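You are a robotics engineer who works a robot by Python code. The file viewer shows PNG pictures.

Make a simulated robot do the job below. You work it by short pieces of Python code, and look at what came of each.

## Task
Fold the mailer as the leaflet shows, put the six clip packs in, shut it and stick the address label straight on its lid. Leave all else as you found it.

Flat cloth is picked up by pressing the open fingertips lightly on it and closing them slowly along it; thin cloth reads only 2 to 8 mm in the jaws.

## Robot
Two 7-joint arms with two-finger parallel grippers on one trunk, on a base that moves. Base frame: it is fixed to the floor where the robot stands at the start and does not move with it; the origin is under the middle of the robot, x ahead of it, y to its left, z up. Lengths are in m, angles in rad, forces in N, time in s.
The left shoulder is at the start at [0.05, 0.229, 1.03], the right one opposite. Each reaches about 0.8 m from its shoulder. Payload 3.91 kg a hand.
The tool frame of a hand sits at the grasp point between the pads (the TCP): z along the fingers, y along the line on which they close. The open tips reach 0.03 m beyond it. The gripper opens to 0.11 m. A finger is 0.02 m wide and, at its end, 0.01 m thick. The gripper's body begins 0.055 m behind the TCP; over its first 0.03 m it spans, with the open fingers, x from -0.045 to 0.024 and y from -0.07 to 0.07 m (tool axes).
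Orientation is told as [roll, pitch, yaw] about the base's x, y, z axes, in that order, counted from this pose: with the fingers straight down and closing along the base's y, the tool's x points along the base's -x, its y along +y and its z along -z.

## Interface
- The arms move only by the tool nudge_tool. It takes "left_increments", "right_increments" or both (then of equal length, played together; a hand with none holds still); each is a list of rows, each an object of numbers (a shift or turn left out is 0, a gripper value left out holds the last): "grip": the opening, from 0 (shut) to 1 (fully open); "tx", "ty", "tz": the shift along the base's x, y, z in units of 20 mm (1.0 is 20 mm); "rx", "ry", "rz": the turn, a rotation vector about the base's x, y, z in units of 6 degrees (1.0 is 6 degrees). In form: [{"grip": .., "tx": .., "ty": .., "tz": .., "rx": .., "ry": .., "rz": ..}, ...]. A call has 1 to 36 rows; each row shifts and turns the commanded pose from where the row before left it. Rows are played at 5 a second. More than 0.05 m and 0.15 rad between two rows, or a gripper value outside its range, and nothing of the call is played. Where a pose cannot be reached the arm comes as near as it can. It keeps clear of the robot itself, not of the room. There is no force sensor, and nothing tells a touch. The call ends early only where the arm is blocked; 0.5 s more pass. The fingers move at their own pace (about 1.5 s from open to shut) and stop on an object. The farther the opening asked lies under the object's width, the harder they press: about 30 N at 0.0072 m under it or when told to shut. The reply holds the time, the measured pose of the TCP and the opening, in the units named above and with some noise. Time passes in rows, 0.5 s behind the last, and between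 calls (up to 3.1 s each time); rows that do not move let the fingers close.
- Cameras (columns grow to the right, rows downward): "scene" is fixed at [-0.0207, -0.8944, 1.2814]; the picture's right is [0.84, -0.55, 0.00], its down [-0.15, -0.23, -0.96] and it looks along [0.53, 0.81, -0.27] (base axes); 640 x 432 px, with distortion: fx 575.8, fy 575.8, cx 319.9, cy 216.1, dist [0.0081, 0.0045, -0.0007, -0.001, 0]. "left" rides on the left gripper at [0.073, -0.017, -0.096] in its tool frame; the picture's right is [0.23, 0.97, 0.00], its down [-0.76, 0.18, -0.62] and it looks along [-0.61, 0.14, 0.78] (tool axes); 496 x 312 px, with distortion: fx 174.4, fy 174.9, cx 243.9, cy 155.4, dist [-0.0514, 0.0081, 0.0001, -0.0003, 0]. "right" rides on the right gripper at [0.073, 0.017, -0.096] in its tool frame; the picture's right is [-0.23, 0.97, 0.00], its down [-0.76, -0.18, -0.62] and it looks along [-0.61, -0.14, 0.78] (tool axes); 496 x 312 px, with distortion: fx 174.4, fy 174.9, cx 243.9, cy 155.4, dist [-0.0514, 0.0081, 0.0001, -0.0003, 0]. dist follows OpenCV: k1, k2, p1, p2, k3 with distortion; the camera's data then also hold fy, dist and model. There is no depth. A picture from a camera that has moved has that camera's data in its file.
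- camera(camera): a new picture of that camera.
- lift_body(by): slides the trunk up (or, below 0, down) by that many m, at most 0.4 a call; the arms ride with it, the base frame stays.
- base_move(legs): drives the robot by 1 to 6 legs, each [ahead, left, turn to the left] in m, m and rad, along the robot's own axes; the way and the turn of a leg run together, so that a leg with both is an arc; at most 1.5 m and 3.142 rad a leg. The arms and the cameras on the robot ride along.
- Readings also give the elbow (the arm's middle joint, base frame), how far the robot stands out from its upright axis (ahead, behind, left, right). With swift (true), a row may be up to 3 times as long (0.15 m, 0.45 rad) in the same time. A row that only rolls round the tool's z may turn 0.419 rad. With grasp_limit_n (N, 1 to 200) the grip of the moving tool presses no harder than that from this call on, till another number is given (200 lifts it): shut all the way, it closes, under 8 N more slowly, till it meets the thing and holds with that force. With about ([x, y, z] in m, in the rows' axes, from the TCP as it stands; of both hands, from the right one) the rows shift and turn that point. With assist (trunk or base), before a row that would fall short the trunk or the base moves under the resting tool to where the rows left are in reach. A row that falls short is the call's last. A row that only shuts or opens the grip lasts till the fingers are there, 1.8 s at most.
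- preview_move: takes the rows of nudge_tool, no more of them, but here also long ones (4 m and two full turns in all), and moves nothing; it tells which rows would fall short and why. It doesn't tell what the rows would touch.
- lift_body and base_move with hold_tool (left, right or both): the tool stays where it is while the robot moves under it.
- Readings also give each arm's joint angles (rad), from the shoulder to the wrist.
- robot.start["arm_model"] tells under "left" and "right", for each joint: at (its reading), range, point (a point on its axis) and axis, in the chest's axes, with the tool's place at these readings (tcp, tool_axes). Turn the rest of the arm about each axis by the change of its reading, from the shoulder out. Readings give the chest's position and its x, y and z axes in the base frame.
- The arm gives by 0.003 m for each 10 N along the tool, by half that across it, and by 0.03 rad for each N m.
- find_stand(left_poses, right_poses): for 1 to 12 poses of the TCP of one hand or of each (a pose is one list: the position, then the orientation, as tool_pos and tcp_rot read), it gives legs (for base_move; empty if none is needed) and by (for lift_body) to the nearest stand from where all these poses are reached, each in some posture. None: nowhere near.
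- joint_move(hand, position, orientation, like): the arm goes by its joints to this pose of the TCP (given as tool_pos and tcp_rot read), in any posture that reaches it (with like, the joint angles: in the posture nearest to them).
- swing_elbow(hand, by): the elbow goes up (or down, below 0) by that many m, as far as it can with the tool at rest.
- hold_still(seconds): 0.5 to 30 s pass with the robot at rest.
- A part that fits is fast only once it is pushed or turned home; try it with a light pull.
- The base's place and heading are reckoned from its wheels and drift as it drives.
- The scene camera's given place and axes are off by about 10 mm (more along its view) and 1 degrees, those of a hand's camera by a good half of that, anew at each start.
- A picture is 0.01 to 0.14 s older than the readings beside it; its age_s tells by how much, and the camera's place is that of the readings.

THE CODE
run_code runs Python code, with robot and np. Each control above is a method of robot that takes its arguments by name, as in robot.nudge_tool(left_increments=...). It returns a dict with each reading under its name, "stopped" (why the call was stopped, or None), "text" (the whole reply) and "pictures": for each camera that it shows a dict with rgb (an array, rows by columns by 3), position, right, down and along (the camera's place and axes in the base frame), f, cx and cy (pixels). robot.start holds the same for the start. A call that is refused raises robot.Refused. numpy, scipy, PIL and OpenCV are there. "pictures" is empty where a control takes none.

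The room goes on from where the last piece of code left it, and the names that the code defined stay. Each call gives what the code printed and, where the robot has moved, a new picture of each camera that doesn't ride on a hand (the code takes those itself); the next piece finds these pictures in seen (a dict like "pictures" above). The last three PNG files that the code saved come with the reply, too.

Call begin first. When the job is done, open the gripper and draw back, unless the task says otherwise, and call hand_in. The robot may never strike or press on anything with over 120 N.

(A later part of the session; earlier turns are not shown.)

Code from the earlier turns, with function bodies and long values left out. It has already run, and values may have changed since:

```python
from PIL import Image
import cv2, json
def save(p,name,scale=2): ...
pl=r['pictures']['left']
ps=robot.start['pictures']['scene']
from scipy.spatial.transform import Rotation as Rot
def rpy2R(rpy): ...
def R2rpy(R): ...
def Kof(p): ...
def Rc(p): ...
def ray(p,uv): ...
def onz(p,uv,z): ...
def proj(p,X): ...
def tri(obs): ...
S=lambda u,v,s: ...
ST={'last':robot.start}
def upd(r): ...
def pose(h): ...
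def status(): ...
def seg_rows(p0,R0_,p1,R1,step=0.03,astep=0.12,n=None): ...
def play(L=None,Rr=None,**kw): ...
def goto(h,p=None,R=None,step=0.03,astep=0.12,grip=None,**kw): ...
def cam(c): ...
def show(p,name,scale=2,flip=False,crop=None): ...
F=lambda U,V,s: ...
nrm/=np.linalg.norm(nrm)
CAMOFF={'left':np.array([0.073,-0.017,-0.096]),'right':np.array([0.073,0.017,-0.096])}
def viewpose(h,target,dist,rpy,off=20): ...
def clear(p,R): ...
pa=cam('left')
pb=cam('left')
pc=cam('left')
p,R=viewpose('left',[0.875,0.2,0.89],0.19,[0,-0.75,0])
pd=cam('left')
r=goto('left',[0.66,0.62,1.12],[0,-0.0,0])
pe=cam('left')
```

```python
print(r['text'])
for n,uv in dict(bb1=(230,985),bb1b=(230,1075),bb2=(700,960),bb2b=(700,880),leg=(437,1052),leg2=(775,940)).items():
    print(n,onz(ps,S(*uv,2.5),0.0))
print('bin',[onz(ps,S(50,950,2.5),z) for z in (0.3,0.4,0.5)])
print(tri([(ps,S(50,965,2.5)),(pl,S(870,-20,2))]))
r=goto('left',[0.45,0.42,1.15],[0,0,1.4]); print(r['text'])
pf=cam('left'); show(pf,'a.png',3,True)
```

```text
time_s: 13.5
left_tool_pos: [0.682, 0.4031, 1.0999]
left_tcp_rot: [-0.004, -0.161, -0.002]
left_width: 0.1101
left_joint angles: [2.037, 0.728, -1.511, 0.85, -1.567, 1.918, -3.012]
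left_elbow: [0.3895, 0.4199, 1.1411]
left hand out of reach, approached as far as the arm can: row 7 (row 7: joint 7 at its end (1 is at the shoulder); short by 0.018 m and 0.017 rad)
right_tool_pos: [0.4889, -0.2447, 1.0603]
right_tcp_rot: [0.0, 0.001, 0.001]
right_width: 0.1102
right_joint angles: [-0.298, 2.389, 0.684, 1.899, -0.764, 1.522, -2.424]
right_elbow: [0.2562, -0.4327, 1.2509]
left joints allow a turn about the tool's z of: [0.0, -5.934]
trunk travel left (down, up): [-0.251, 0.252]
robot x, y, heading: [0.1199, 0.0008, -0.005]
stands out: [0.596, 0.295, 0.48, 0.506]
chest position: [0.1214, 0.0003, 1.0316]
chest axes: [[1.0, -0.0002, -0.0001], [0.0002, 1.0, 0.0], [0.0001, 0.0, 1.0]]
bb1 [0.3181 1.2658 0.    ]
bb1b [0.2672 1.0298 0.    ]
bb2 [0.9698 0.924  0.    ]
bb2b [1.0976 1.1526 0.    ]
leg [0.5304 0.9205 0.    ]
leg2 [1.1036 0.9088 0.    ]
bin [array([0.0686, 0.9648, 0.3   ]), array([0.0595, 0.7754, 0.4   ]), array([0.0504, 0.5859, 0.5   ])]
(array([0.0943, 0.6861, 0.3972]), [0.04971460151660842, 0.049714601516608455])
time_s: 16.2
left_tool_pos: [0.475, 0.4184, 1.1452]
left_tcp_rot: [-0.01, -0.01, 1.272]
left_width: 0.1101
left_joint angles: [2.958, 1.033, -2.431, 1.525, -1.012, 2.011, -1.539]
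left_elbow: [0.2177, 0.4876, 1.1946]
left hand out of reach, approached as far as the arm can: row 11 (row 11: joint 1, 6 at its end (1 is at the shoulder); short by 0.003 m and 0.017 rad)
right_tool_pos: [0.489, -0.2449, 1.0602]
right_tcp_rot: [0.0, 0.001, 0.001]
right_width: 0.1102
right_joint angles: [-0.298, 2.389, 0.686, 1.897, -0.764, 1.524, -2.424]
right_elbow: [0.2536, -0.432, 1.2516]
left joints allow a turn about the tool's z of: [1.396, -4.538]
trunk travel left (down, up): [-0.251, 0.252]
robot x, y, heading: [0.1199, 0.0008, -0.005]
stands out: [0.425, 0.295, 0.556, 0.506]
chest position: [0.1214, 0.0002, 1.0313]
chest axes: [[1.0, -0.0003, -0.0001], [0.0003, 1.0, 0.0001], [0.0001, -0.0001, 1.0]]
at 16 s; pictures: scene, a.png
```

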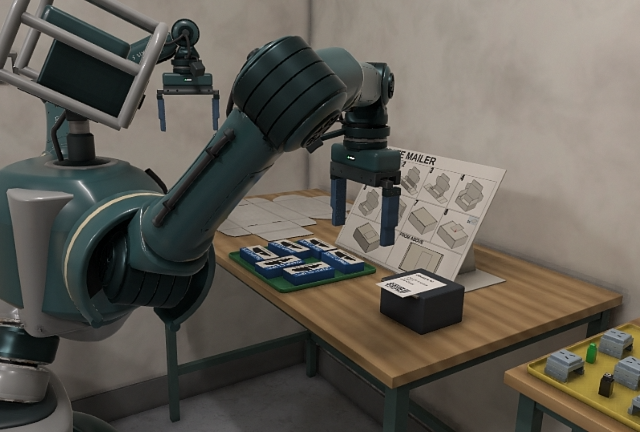

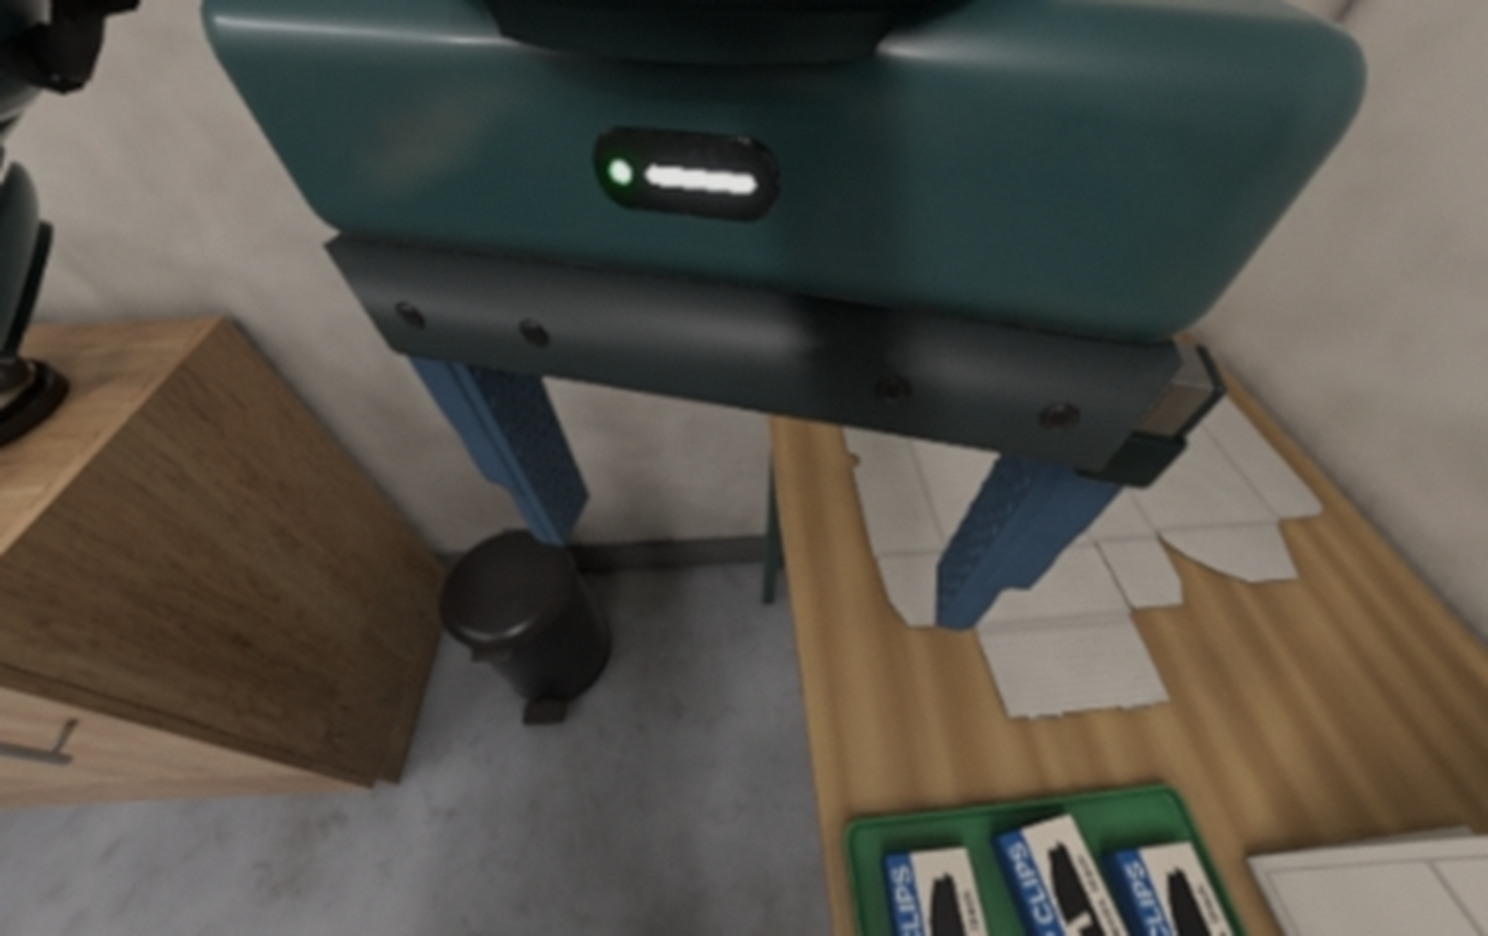

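```python
for n,uv in dict(pedal=(545,722),pedl=(525,722),binr=(608,640),cab=(400,783),cab2=(372,786),cab3=(0,805),cabw=(440,600),wall=(680,565),leg=(768,603)).items():
    print(n,onz(pf,F(*uv,3),0.0))
print('cabtop',[onz(pf,F(222,318,3),z) for z in (0.7,0.8,0.9)])
def ortho(p,z,xr,yr,res=0.001,grid=0.05,name=None):
    # up = +x, left = +y
    xs=np.arange(xr[1],xr[0],-res); ys=np.arange(yr[1],yr[0],-res)
    X,Y=np.meshgrid(xs,ys,indexing='ij'); P=np.stack([X.ravel(),Y.ravel(),np.full(X.size,z)],1)
    uv=proj(p,P); c=(P-p['position'])@Rc(p).T
    bad=(c[:,2]<0.01)|((c[:,0]**2+c[:,1]**2)>4*c[:,2]**2); uv[bad]=-10
    uv=uv.reshape(X.shape+(2,)).astype(np.float32)
    im=cv2.remap(p['rgb'],uv[...,0],uv[...,1],cv2.INTER_CUBIC)
    im=np.ascontiguousarray(im)
    if grid:
        ov=im.copy()
        for x in np.arange(np.ceil(xr[0]/grid)*grid,xr[1],grid):
            v=int(round((xr[1]-x)/res)); cv2.line(ov,(0,v),(im.shape[1],v),(0,255,255),1); cv2.putText(im,'%.2f'%x,(2,v-2),0,0.45,(255,255,0),1);cv2.putText(ov,'%.2f'%x,(2,v-2),0,0.45,(255,255,0),1)
        for y in np.arange(np.ceil(yr[0]/grid)*grid,yr[1],grid):
            u=int(round((yr[1]-y)/res)); cv2.line(ov,(u,0),(u,im.shape[0]),(0,255,255),1); cv2.putText(im,'%.2f'%y,(u+2,12),0,0.45,(255,255,0),1);cv2.putText(ov,'%.2f'%y,(u+2,12),0,0.45,(255,255,0),1)
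        im=cv2.addWeighted(im,0.75,ov,0.25,0)
    if name: Image.fromarray(im).save(name)
    return im
ortho(pe,0.79,(0.48,1.2),(-0.1,1.05),name='a.png');ortho(pf,0.79,(0.48,1.2),(-0.1,1.05),name='b.png');ortho(ps,0.79,(0.48,1.2),(-0.35,1.05),name='c.png');
```

```text
pedal [0.0417 0.6501 0.    ]
pedl [-0.0028  0.6523  0.    ]
binr [0.1639 0.8297 0.    ]
cab [-0.2452  0.5426  0.    ]
cab2 [-0.3032  0.5392  0.    ]
cab3 [-1.0819  0.5362  0.    ]
cabw [-0.278  0.957  0.   ]
wall [0.3347 1.0228 0.    ]
leg [0.5581 0.9012 0.    ]
cabtop [array([-0.4286,  1.1816,  0.7   ]), array([-0.2622,  1.0266,  0.8   ]), array([-0.0959,  0.8717,  0.9   ])]
at 16 s; pictures: a.png, b.png, c.png
```

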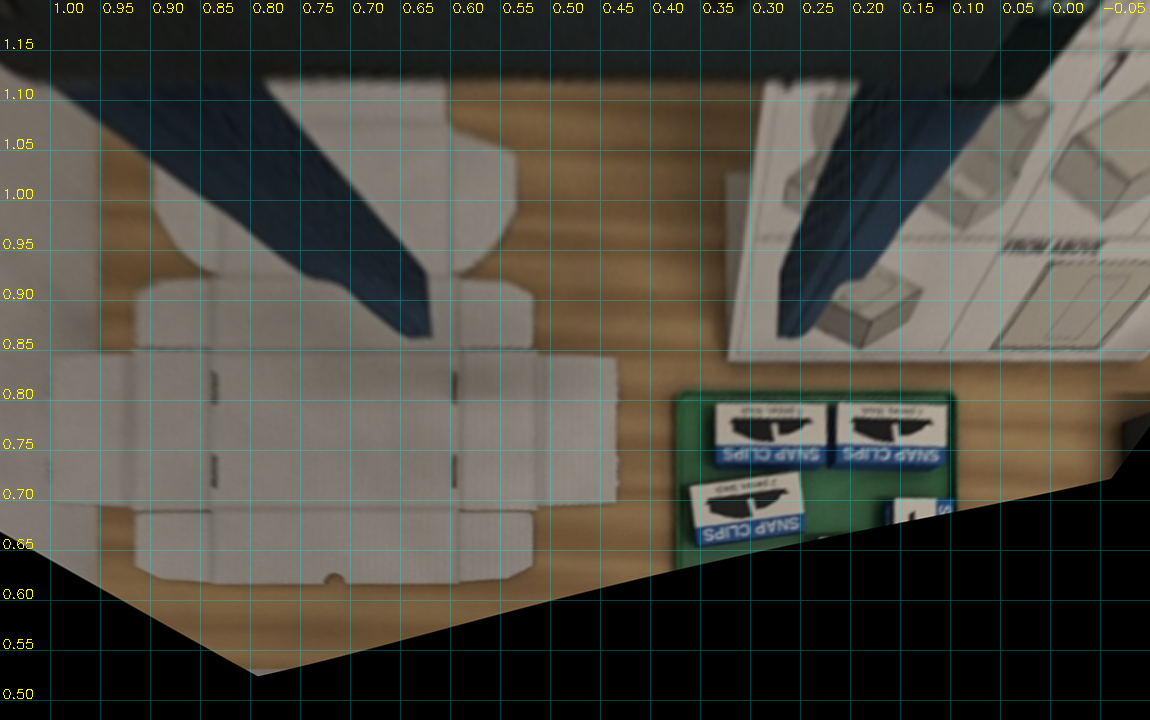

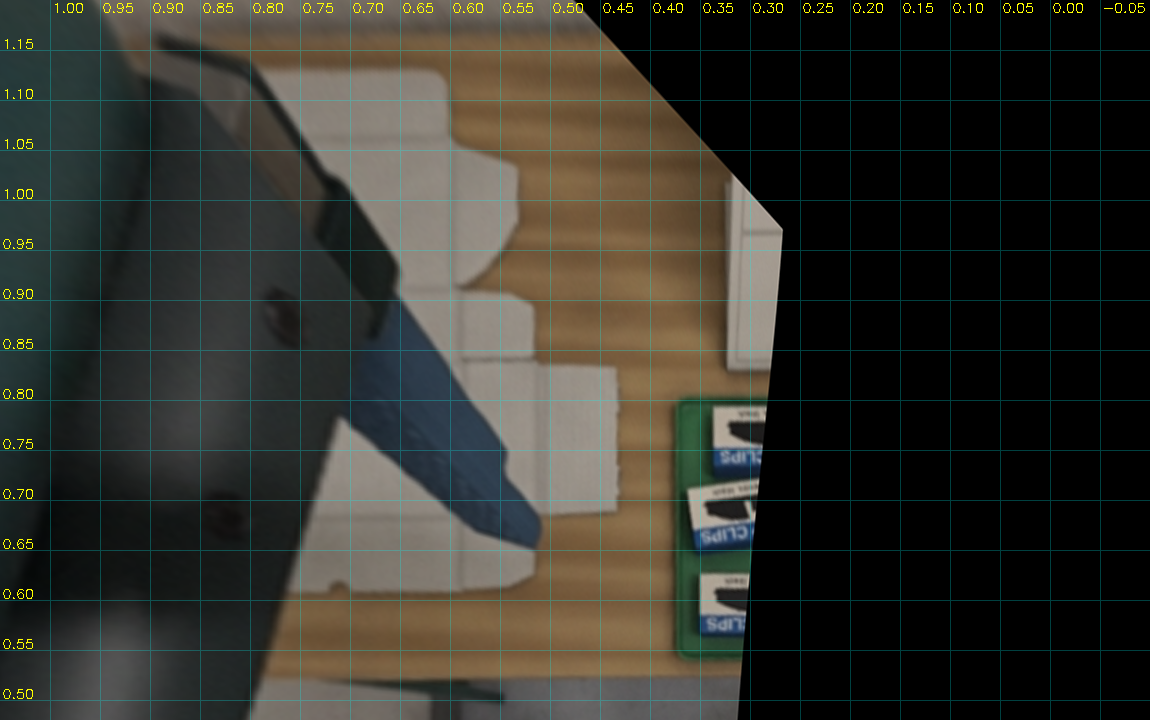

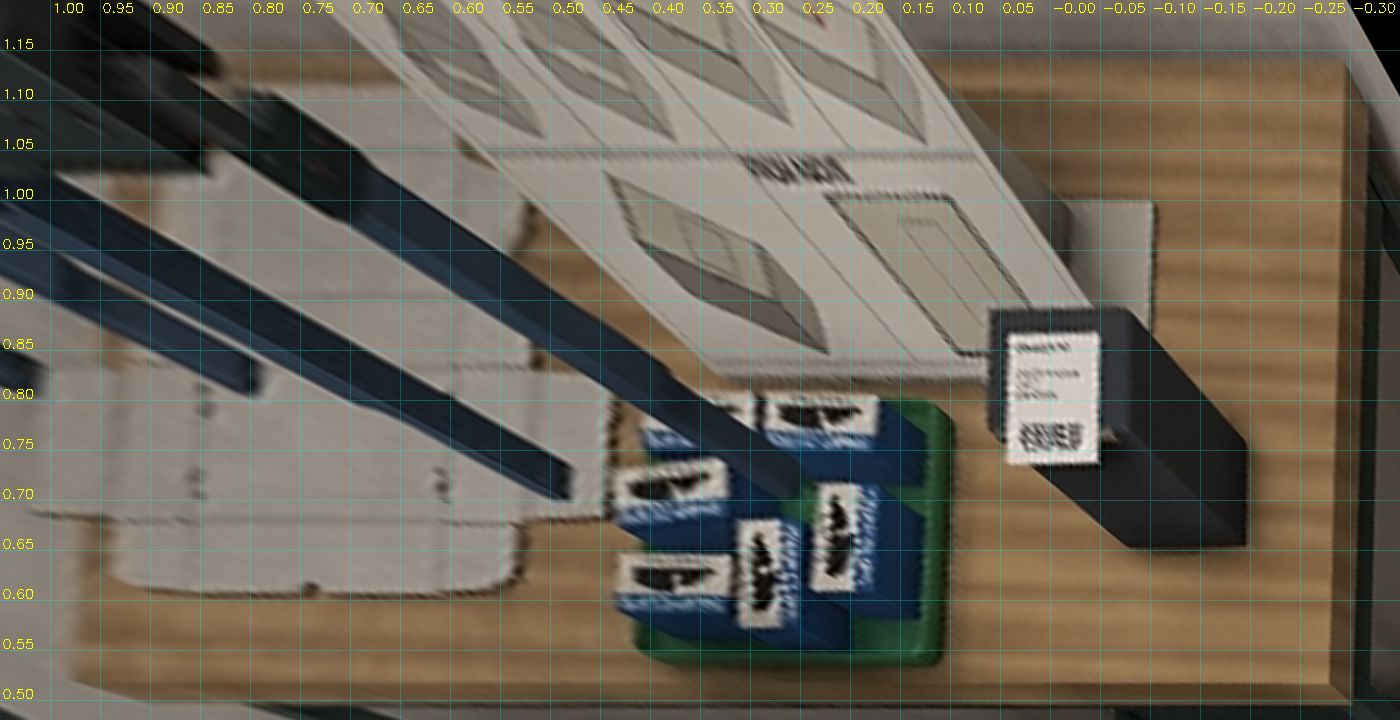

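```python
def play(L=None,Rr=None,**kw):
    n=max(len(L or []),len(Rr or []))
    if L is not None: L=L+[{}]*(n-len(L))
    if Rr is not None: Rr=Rr+[{}]*(n-len(Rr))
    for i in range(0,n,36):
        a={}
        if L is not None: a['left_increments']=L[i:i+36]
        if Rr is not None: a['right_increments']=Rr[i:i+36]
        r=upd(robot.nudge_tool(**a,**kw))
        odd=[l for l in r['text'].split('\n') if l.split(':')[0] not in robot.start and not l.startswith(('left joints allow','right joints allow'))]
        r['odd']=odd
        if odd: print('NOTE',odd)
        if r['stopped']: print('STOPPED',r['stopped'])
        if r['stopped'] or any('reach' in l or 'block' in l for l in odd): r['bad']=True; break
    return r
r=goto('left',[0.56,0.42,1.02],[0,0,2.6]); status()
pg=cam('left'); show(pg,'a.png',3,True)
r=goto('left',[0.56,0.42,1.02],[0,-0.4,3.4]); status()
pg2=cam('left'); show(pg2,'b.png',3,True)
```

```text
left [0.559  0.419  1.0201] [  0.2  -0.1 149.1] w 0.1101 q [2.482, 1.094, -2.243, 1.529, -1.197, 1.758, -0.204] elb [0.2729, 0.4962, 1.1457]
right [ 0.4889 -0.2448  1.0604] [0.  0.1 0.1] w 0.1102 q [-0.298, 2.389, 0.684, 1.901, -0.766, 1.52, -2.424] elb [0.2547, -0.4321, 1.2539]
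t 19.0 stopped None base [0.1199, 0.0008, -0.005] chest [0.1203, 0.0001, 1.032]
left [0.56   0.4199 1.0198] [   0.1  -23.1 -165.5] w 0.1101 q [2.32, 0.88, -2.316, 1.161, -0.949, 2.014, 0.419] elb [0.3353, 0.4579, 1.1618]
right [ 0.4889 -0.2448  1.0604] [0.  0.1 0.1] w 0.1102 q [-0.298, 2.389, 0.684, 1.901, -0.766, 1.52, -2.424] elb [0.2575, -0.4331, 1.2508]
t 21.0 stopped None base [0.1199, 0.0008, -0.005] chest [0.1203, 0.0001, 1.032]
at 21 s; pictures: scene, a.png, b.png
```

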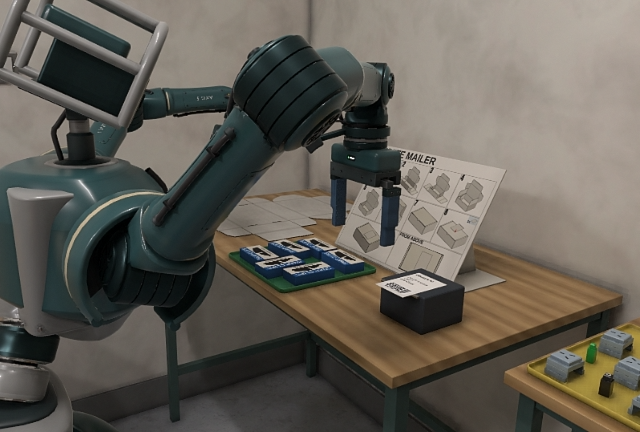

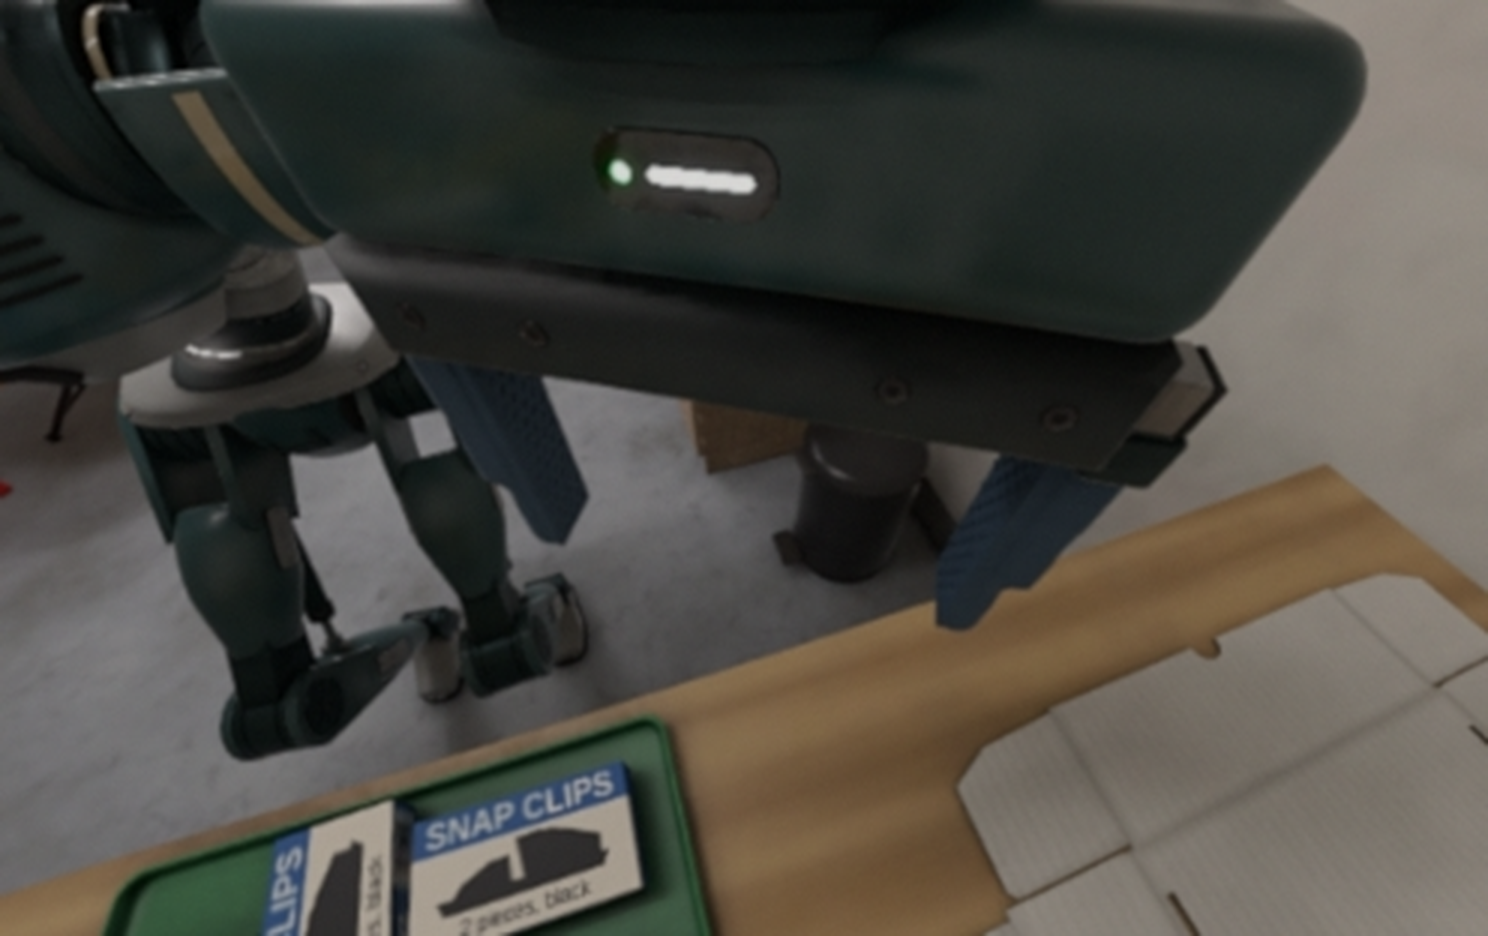

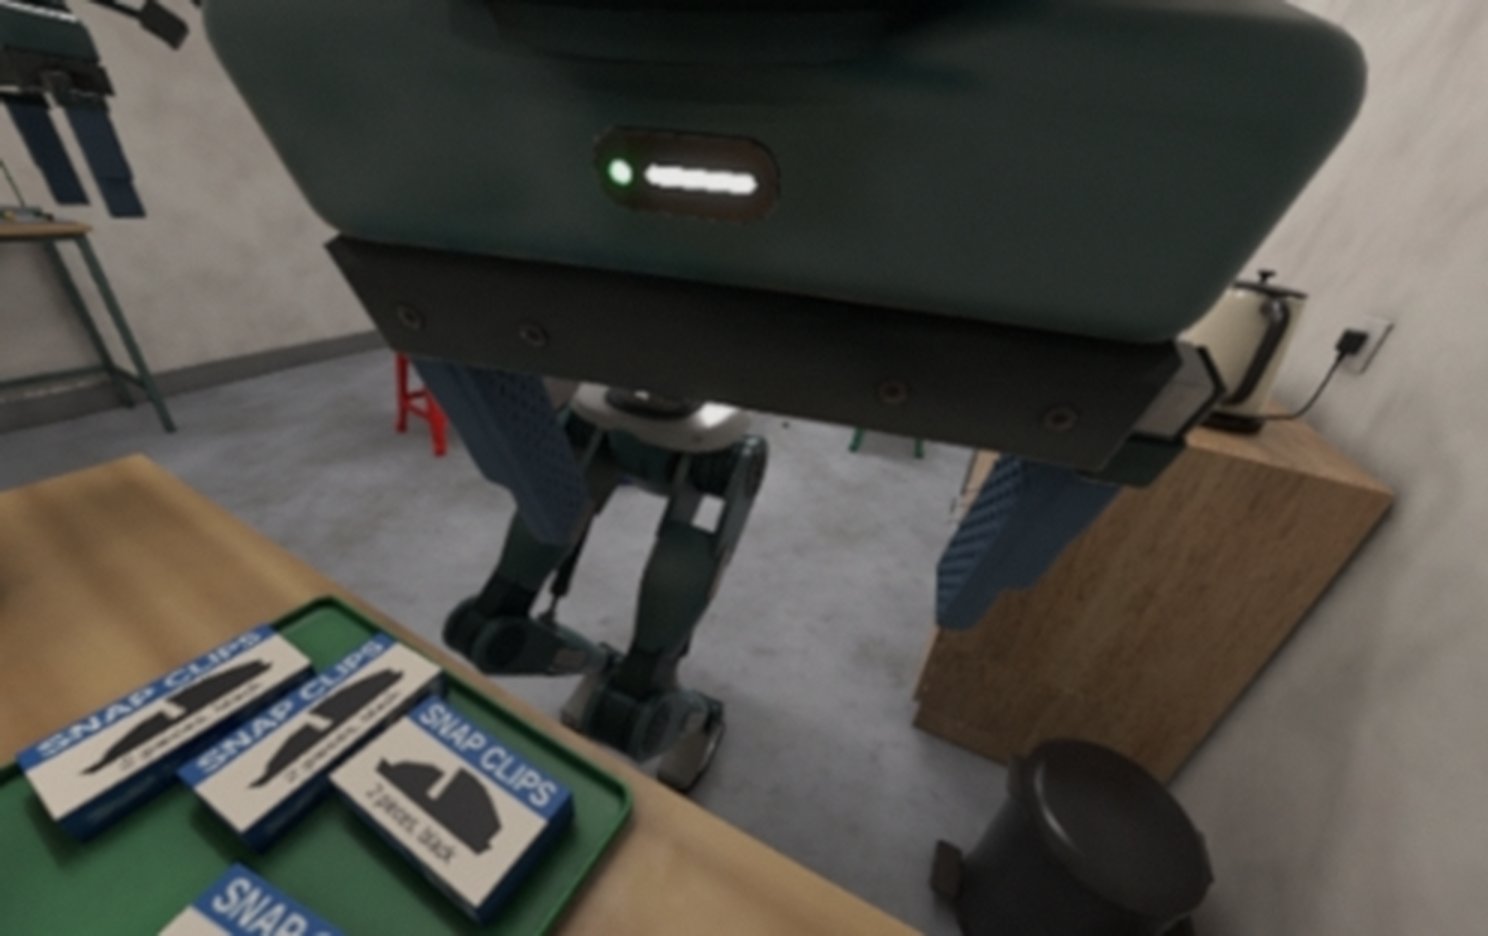

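```python
AM=robot.start['arm_model']
def rodr(a,t):
    K=np.array([[0,-a[2],a[1]],[a[2],0,-a[0]],[-a[1],a[0],0]]); return np.eye(3)+np.sin(t)*K+(1-np.cos(t))*K@K
MOD={h:dict(at=np.array(AM[h]['at']),pt=np.array(AM[h]['point']),ax=np.array(AM[h]['axis'])/np.linalg.norm(AM[h]['axis'],axis=1)[:,None],tcp=np.array(AM[h]['tcp']),R=Rot.from_matrix(np.array(AM[h]['tool_axes']).T).as_matrix(),rg=np.array(AM[h]['range'])) for h in AM}
def fk(h,q,chest=None):
    m=MOD[h]; R=np.eye(3); t=np.zeros(3)
    if chest is not None: t=np.array(chest[0],float); R=np.array(chest[1])
    pts=[];axs=[]
    for i in range(7):
        pts.append(R@m['pt'][i]+t); axs.append(R@m['ax'][i])
        Ri=rodr(m['ax'][i],q[i]-m['at'][i]); ti=m['pt'][i]-Ri@m['pt'][i]
        t=R@ti+t; R=R@Ri
    return R@m['tcp']+t,R@m['R'],np.array(pts),np.array(axs)
def chest():
    r=ST['last']; return np.array(r['chest position']),Rot.from_matrix(np.array(r['chest axes']).T).as_matrix()
def ik(h,p,Rt,q0,ch=None,it=80,marg=0.03):
    ch=ch or chest(); q=np.array(q0,float); rg=MOD[h]['rg']
    for k in range(it):
        pp,RR,pts,axs=fk(h,q,ch)
        e=np.r_[p-pp,0.3*Rot.from_matrix(Rt@RR.T).as_rotvec()]
        if np.linalg.norm(e)<3e-4: break
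        J=np.vstack([np.cross(axs,pp-pts).T,0.3*axs.T])
        free=np.ones(7,bool)
        for _ in range(3):
            Jf=J*free; dq=Jf.T@np.linalg.solve(Jf@Jf.T+4e-4*np.eye(6),e)
            hit=((q+dq>rg[:,1]-marg)&(dq>0)&(q>rg[:,1]-marg-1e-6))|((q+dq<rg[:,0]+marg)&(dq<0)&(q<rg[:,0]+marg+1e-6))
            if not (hit&free).any(): break
            free&=~hit
        s=max(1,np.abs(dq).max()/0.4); q=np.clip(q+dq/s,rg[:,0]+marg,rg[:,1]-marg)
    return q,np.linalg.norm(e)
def qof(h): return np.array(ST['last'][h+'_joint angles'])
for h in ('left','right'):
    p,R,pts,_=fk(h,qof(h),chest()); print(p,pose(h)[0],pts[3],np.linalg.norm(pts[3]-pts[1]),np.linalg.norm(pts[5]-pts[3]))
print(tri([(pg,F(240,745,3)),(pg2,F(460,630,3))]))
print(onz(pg,F(440,700,3),0),onz(pg,F(570,662,3),0),onz(pg2,F(680,785,3),0))
r=goto('left',[0.55,0.30,1.02],[0,0,2.9]); 
r=upd(robot.lift_body(by=0.15)); print(r['text'])
r=goto('left',[0.55,0.30,1.05],[0,-0.15,3.2]); status()
pg3=cam('left'); show(pg3,'a.png',2,True)
```

```text
[0.559  0.4207 1.0198] [0.56   0.4199 1.0198] [0.3325 0.4586 1.1643] 0.31065095076573307 0.300689342441964
[ 0.4891 -0.2443  1.0611] [ 0.4889 -0.2448  1.0604] [ 0.2541 -0.4316  1.252 ] 0.31064445455743095 0.30063668041892294
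(array([ 0.2989, -0.2117,  0.3792]), [0.006500060770944713, 0.006500060770944577])
[ 0.1606 -0.1367  0.    ] [0.16   0.1319 0.    ] [0.1431 0.1426 0.    ]
time_s: 25.2
left_tool_pos: [0.5478, 0.3004, 1.1678]
left_tcp_rot: [0.002, 0.0, 2.902]
left_width: 0.1101
left_joint angles: [2.468, 0.942, -2.182, 1.744, -1.066, 1.649, 0.426]
left_elbow: [0.307, 0.471, 1.3269]
right_tool_pos: [0.4907, -0.2455, 1.2096]
right_tcp_rot: [0.0, 0.001, 0.001]
right_width: 0.1102
right_joint angles: [-0.298, 2.389, 0.686, 1.895, -0.763, 1.524, -2.424]
right_elbow: [0.2552, -0.4316, 1.3994]
trunk travel left (down, up): [-0.401, 0.102]
robot x, y, heading: [0.1199, 0.0008, -0.005]
stands out: [0.528, 0.295, 0.543, 0.506]
chest position: [0.1212, -0.0001, 1.1796]
chest axes: [[1.0, -0.0002, -0.0001], [0.0002, 1.0, -0.0001], [0.0001, 0.0001, 1.0]]
left [0.5496 0.2997 1.0554] [   0.1   -8.5 -176.8] w 0.1101 q [2.175, 0.963, -2.171, 1.77, -1.162, 1.536, 0.731] elb [0.332, 0.4745, 1.2802]
right [ 0.4903 -0.2458  1.21  ] [0.  0.1 0.1] w 0.1102 q [-0.298, 2.389, 0.684, 1.899, -0.764, 1.522, -2.424] elb [0.2541, -0.4331, 1.4003]
t 26.5 stopped None base [0.1199, 0.0008, -0.005] chest [0.1207, -0.0003, 1.1802]
at 26 s; pictures: scene, a.png
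```

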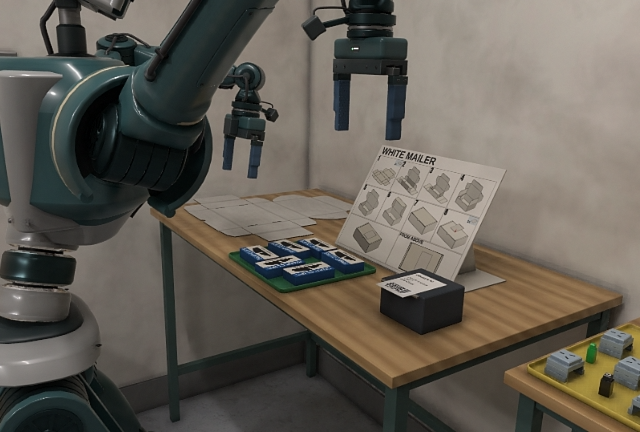

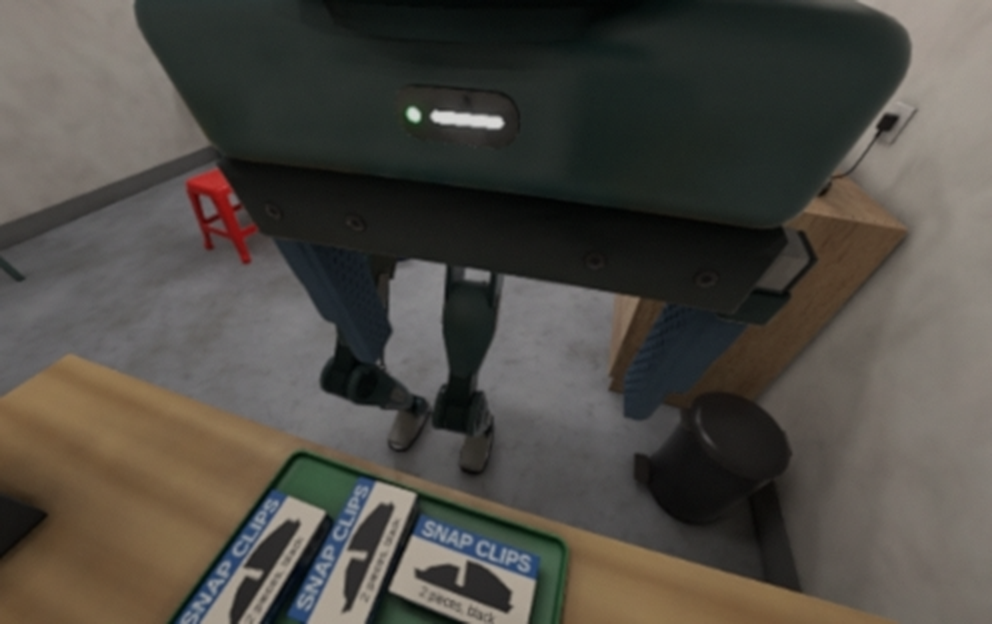

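```python
r=goto('left',[0.58,0.18,1.08],[0,0,1.6]); status()
r=upd(robot.swing_elbow(hand='left',by=-0.06)); print(r['text'])
```

```text
left [0.5816 0.1786 1.0771] [ 0.2  0.1 92. ] w 0.1101 q [2.032, 0.703, -1.913, 1.749, -1.232, 1.484, -0.569] elb [0.3991, 0.4152, 1.2883]
right [ 0.4903 -0.2455  1.2101] [0.  0.1 0.1] w 0.1102 q [-0.298, 2.388, 0.684, 1.902, -0.766, 1.518, -2.423] elb [0.2527, -0.4303, 1.4034]
t 29.9 stopped None base [0.1199, 0.0008, -0.005] chest [0.1205, 0.0002, 1.1822]
time_s: 31.1
left_tool_pos: [0.5818, 0.1789, 1.0768]
left_tcp_rot: [0.003, 0.001, 1.607]
left_width: 0.1101
left_joint angles: [1.775, 0.737, -1.569, 1.745, -1.393, 1.682, -0.517]
left_elbow: [0.409, 0.423, 1.2305]
right_tool_pos: [0.4899, -0.2448, 1.2103]
right_tcp_rot: [0.0, 0.001, 0.001]
right_width: 0.1102
right_joint angles: [-0.297, 2.389, 0.686, 1.897, -0.764, 1.524, -2.424]
right_elbow: [0.2513, -0.432, 1.4025]
trunk travel left (down, up): [-0.401, 0.102]
robot x, y, heading: [0.1199, 0.0008, -0.005]
stands out: [0.531, 0.295, 0.483, 0.506]
chest position: [0.1209, 0.0001, 1.1824]
chest axes: [[1.0, -0.0002, 0.0001], [0.0002, 1.0, -0.0001], [-0.0001, 0.0001, 1.0]]
at 31 s; pictures: scene
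```

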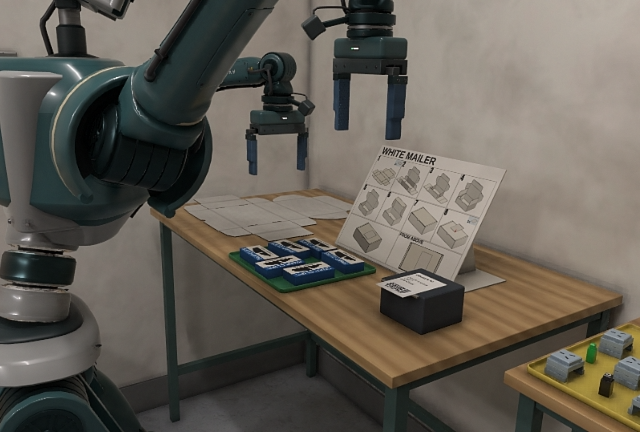

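```python
r=upd(robot.base_move(legs=[[0.10,0.40,0],[0.08,0,0],[0,0,0.39]])); print(r['text'])
ph=cam('left'); show(ph,'a.png',2,True)
pi_=cam('right'); show(pi_,'b.png',2,True)
```

```text
time_s: 39.0
left_tool_pos: [0.6739, 0.5487, 1.076]
left_tcp_rot: [0.003, 0.002, 1.61]
left_width: 0.1101
left_joint angles: [1.777, 0.737, -1.571, 1.745, -1.393, 1.682, -0.517]
left_elbow: [0.5031, 0.7905, 1.2296]
right_tool_pos: [0.5835, 0.1248, 1.21]
right_tcp_rot: [0.0, 0.0, 0.004]
right_width: 0.1102
right_joint angles: [-0.297, 2.389, 0.684, 1.897, -0.764, 1.524, -2.424]
right_elbow: [0.3493, -0.0616, 1.4008]
trunk travel left (down, up): [-0.4, 0.103]
robot x, y, heading: [0.2134, 0.3684, 0.001]
stands out: [0.531, 0.295, 0.483, 0.506]
chest position: [0.2147, 0.3669, 1.1794]
chest axes: [[1.0, 0.0039, 0.0], [-0.0039, 1.0, 0.0], [0.0, 0.0, 1.0]]
stopped in leg 1: the robot was blocked (the scanner: something stands in the base's way); the commanded pose is now the measured one
at 39 s; pictures: scene, a.png, b.png
```

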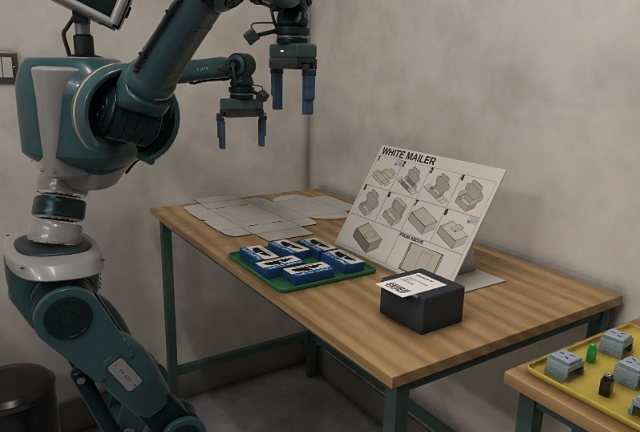

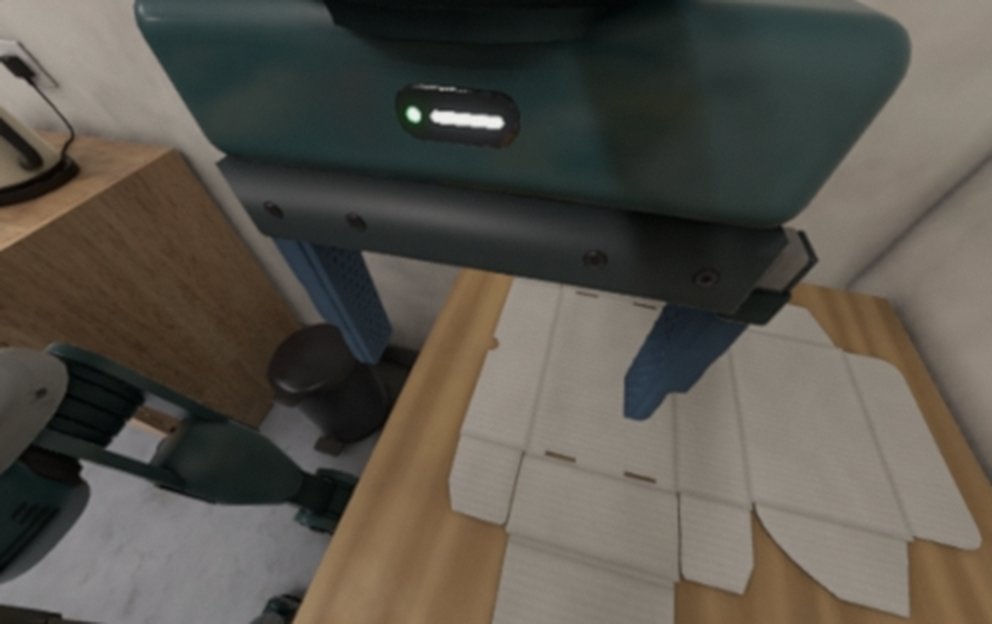

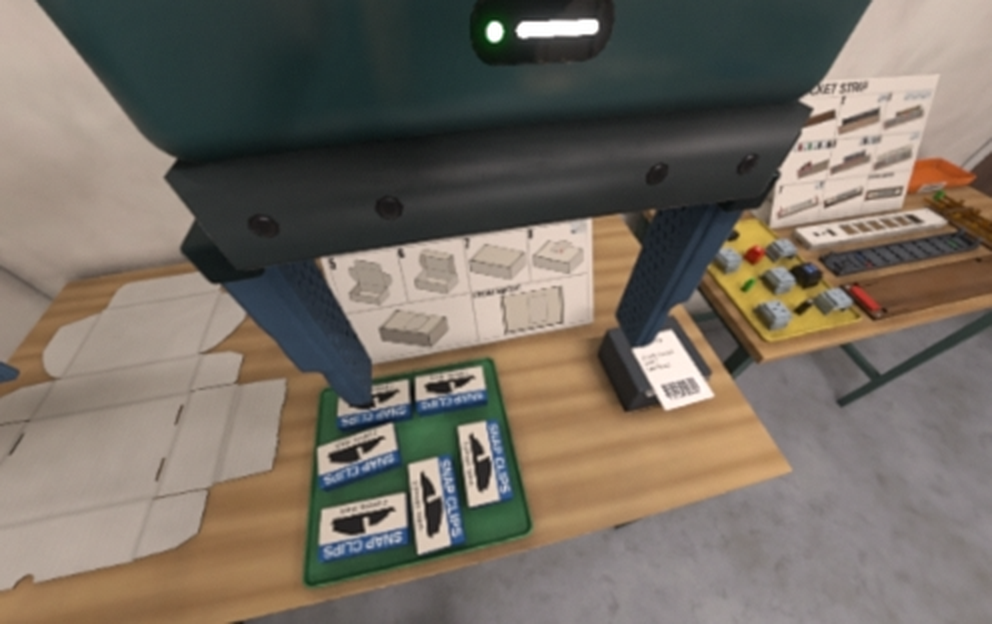

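```python
r=upd(robot.base_move(legs=[[0.08,0,0]])); print(r['text'].split('\n')[-1]); status()
r=upd(robot.base_move(legs=[[0,0,0.39]])); print(r['text'].split('\n')[-1]); status()
ph=cam('left'); show(ph,'a.png',2,True)
```

```text
chest axes: [[1.0, 0.0046, 0.0004], [-0.0046, 1.0, 0.0], [-0.0004, 0.0, 1.0]]
left [0.7522 0.5492 1.0764] [ 0.1  0.1 92.4] w 0.1101 q [1.777, 0.737, -1.571, 1.745, -1.393, 1.682, -0.517] elb [0.5783, 0.7929, 1.2294]
right [0.6629 0.1255 1.2108] [0.  0.  0.3] w 0.1102 q [-0.297, 2.389, 0.686, 1.897, -0.764, 1.524, -2.424] elb [0.43, -0.0637, 1.3992]
t 40.6 stopped None base [0.2912, 0.3657, 0.003] chest [0.2936, 0.3687, 1.1798]
chest axes: [[0.9205, 0.3908, 0.0], [-0.3908, 0.9205, 0.0002], [0.0001, -0.0002, 1.0]]
left [0.6478 0.7125 1.0772] [  0.2  -0.1 115. ] w 0.1101 q [1.777, 0.737, -1.571, 1.747, -1.393, 1.681, -0.517] elb [0.3953, 0.8701, 1.229]
right [0.7308 0.2874 1.2113] [ 0.   0.1 23. ] w 0.1102 q [-0.298, 2.389, 0.684, 1.897, -0.764, 1.524, -2.424] elb [0.5843, 0.0239, 1.4021]
t 42.3 stopped None base [0.2937, 0.3689, 0.402] chest [0.2947, 0.3672, 1.1802]
at 42 s; pictures: scene, a.png
```

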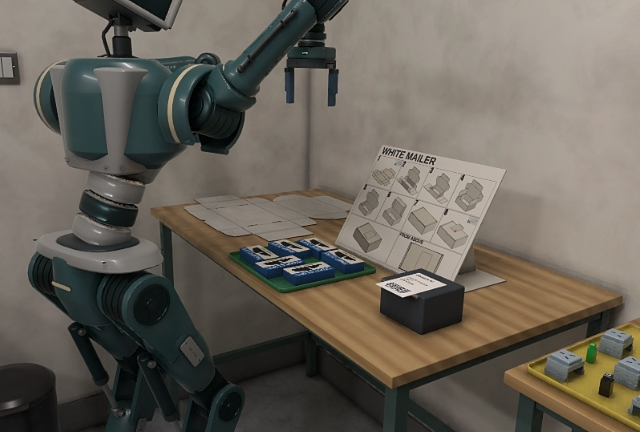

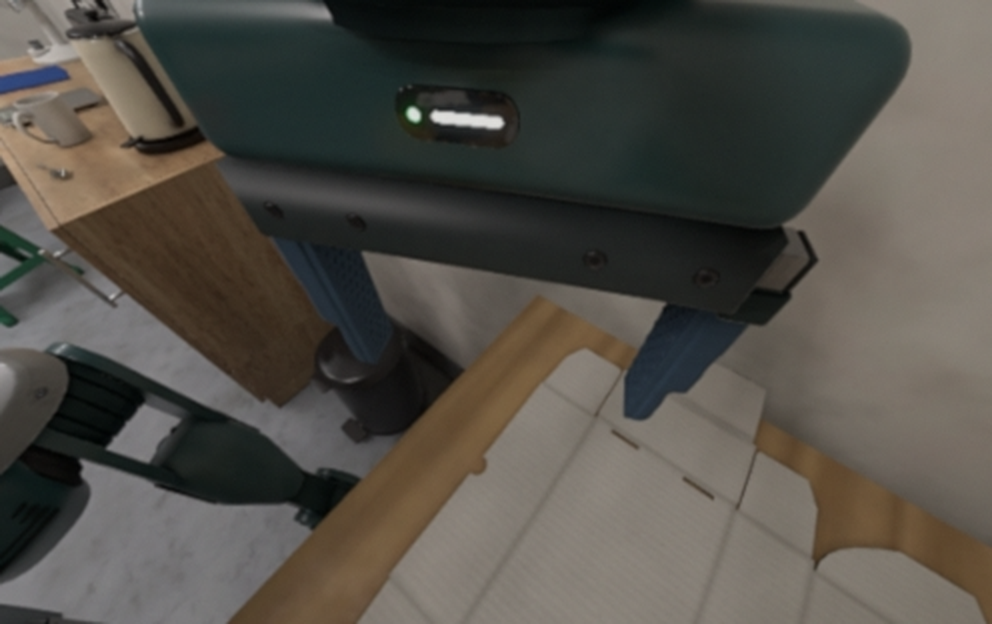

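```python
CMD={}
def sync(h=None):
    for k in ([h] if h else ['left','right']): CMD[k]=pose(k)
sync()
def asR(R):
    R=np.array(R,float); return rpy2R(np.radians(R)) if R.shape==(3,) else R
def apply_rows(h,rows):
    p,R=CMD[h]
    for w in rows:
        p=p+0.02*np.array([w.get('tx',0),w.get('ty',0),w.get('tz',0)])
        R=Rot.from_rotvec(np.radians(6*np.array([w.get('rx',0),w.get('ry',0),w.get('rz',0)]))).as_matrix()@R
    return p,R
def rows_for(h,wps,step=0.03,astep=0.12):
    # wps: list of (p,R[,dict(n=,grip=,step=)])
    p0,Ra=CMD[h]; rows=[]
    for w in wps:
        p=p0 if w[0] is None else np.array(w[0],float); R=Ra if w[1] is None else asR(w[1]); o=w[2] if len(w)>2 else {}
        rr=seg_rows(p0,Ra,p,R,o.get('step',step),o.get('astep',astep),o.get('n'))
        if 'grip' in o: rr[0]['grip']=float(o['grip'])
        rows+=rr; p0,Ra=p,R
    return rows
def run(L=None,Rr=None,step=0.03,astep=0.12,quiet=False,**kw):
    rl=rows_for('left',L,step,astep) if L else None; rr=rows_for('right',Rr,step,astep) if Rr else None
    r=play(rl,rr,**kw)
    if r.get('bad'):
        sync(); status(); raise RuntimeError('move fell short / blocked')
    if rl: CMD['left']=apply_rows('left',rl)
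    if rr: CMD['right']=apply_rows('right',rr)
    if not quiet: err()
    return r
def dev(h):
    p,R=pose(h); return (p-CMD[h][0])*1000,np.degrees(Rot.from_matrix(R@CMD[h][1].T).as_rotvec())
def err():
    s=''
    for h in ('left','right'):
        d,a=dev(h); s+=f"{h[0].upper()} {pose(h)[0]} dev {d.round(1)} {a.round(1)} w {ST['last'][h+'_width']} | "
    print(s,'elbL y',ST['last']['left_elbow'][1])
def mv(h,p=None,R=None,step=0.03,astep=0.12,quiet=False,**o):
    w=[(p,R,o)]
    return run(w if h=='left' else None,w if h=='right' else None,step,astep,quiet)
def shot(h):
    p=cam(h); p['hand']=h
    if h!='scene': p['tcp'],p['Rt']=pose(h)
    return p
views={'left':[],'right':[]}
for p,R in [([0.70,0.70,1.00],[0,0,90]),([0.72,0.62,0.93],[0,0,60]),([0.70,0.72,0.96],[0,0,20]),([0.74,0.68,0.95],[0,0,130]),([0.80,0.72,0.97],[0,0,180]),([0.76,0.78,0.95],[0,0,235])]:
    mv('left',p,R); robot.hold_still(seconds=0.5); views['left'].append(shot('left'))
ims=[ortho(v,0.792,(0.5,1.15),(0.4,1.05),res=0.0015) for v in views['left']]
Image.fromarray(np.vstack([np.hstack(ims[:3]),np.hstack(ims[3:])])).save('a.png')
status()
```

```text
L [0.7004 0.7026 0.9963] dev [ 0.4  2.6 -3.7] [-0.1  0.2 -0. ] w 0.1101 | R [0.7307 0.2878 1.2114] dev [-0.1  0.4  0.1] [ 0.1 -0.1  0.2] w 0.1102 |  elbL y 0.8468
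L [0.7221 0.6194 0.9279] dev [ 2.1 -0.6 -2.1] [-0.2  0.1 -0.1] w 0.1101 | R [0.7308 0.2879 1.2114] dev [0.  0.5 0.1] [ 0.1 -0.1  0.2] w 0.1102 |  elbL y 0.8013
L [0.6999 0.7195 0.9583] dev [-0.1 -0.5 -1.7] [-0.4 -0.  -0.2] w 0.1101 | R [0.7307 0.2879 1.2114] dev [-0.1  0.5  0.1] [-0.  -0.1  0. ] w 0.1102 |  elbL y 0.8484
L [0.7402 0.6796 0.9515] dev [ 0.2 -0.4  1.5] [-0.2 -0.   0.3] w 0.1101 | R [0.731  0.2879 1.2118] dev [0.2 0.5 0.5] [-0.  -0.1  0. ] w 0.1102 |  elbL y 0.8182
L [0.8017 0.721  0.969 ] dev [ 1.7  1.  -1. ] [-0.1  0.  -0. ] w 0.1101 | R [0.7308 0.2879 1.2113] dev [0.  0.5 0. ] [ 0.1 -0.  -0. ] w 0.1102 |  elbL y 0.7744
L [0.7615 0.7821 0.9493] dev [ 1.5  2.1 -0.7] [ 0.  -0.3  0.4] w 0.1101 | R [0.7308 0.2878 1.2113] dev [0.  0.4 0. ] [ 0.  -0.1  0.1] w 0.1102 |  elbL y 0.825
left [0.7615 0.7821 0.9493] [   0.2    0.2 -124.6] w 0.1101 q [1.541, 0.478, -1.658, 1.094, -1.55, 1.464, 1.178] elb [0.4638, 0.825, 1.1709]
right [0.7308 0.2878 1.2113] [ 0.   0.  23.1] w 0.1102 q [-0.297, 2.389, 0.684, 1.897, -0.764, 1.524, -2.424] elb [0.5853, 0.0246, 1.4023]
t 56.6 stopped None base [0.2937, 0.3689, 0.402] chest [0.2947, 0.3675, 1.1803]
at 57 s; pictures: scene, a.png
```

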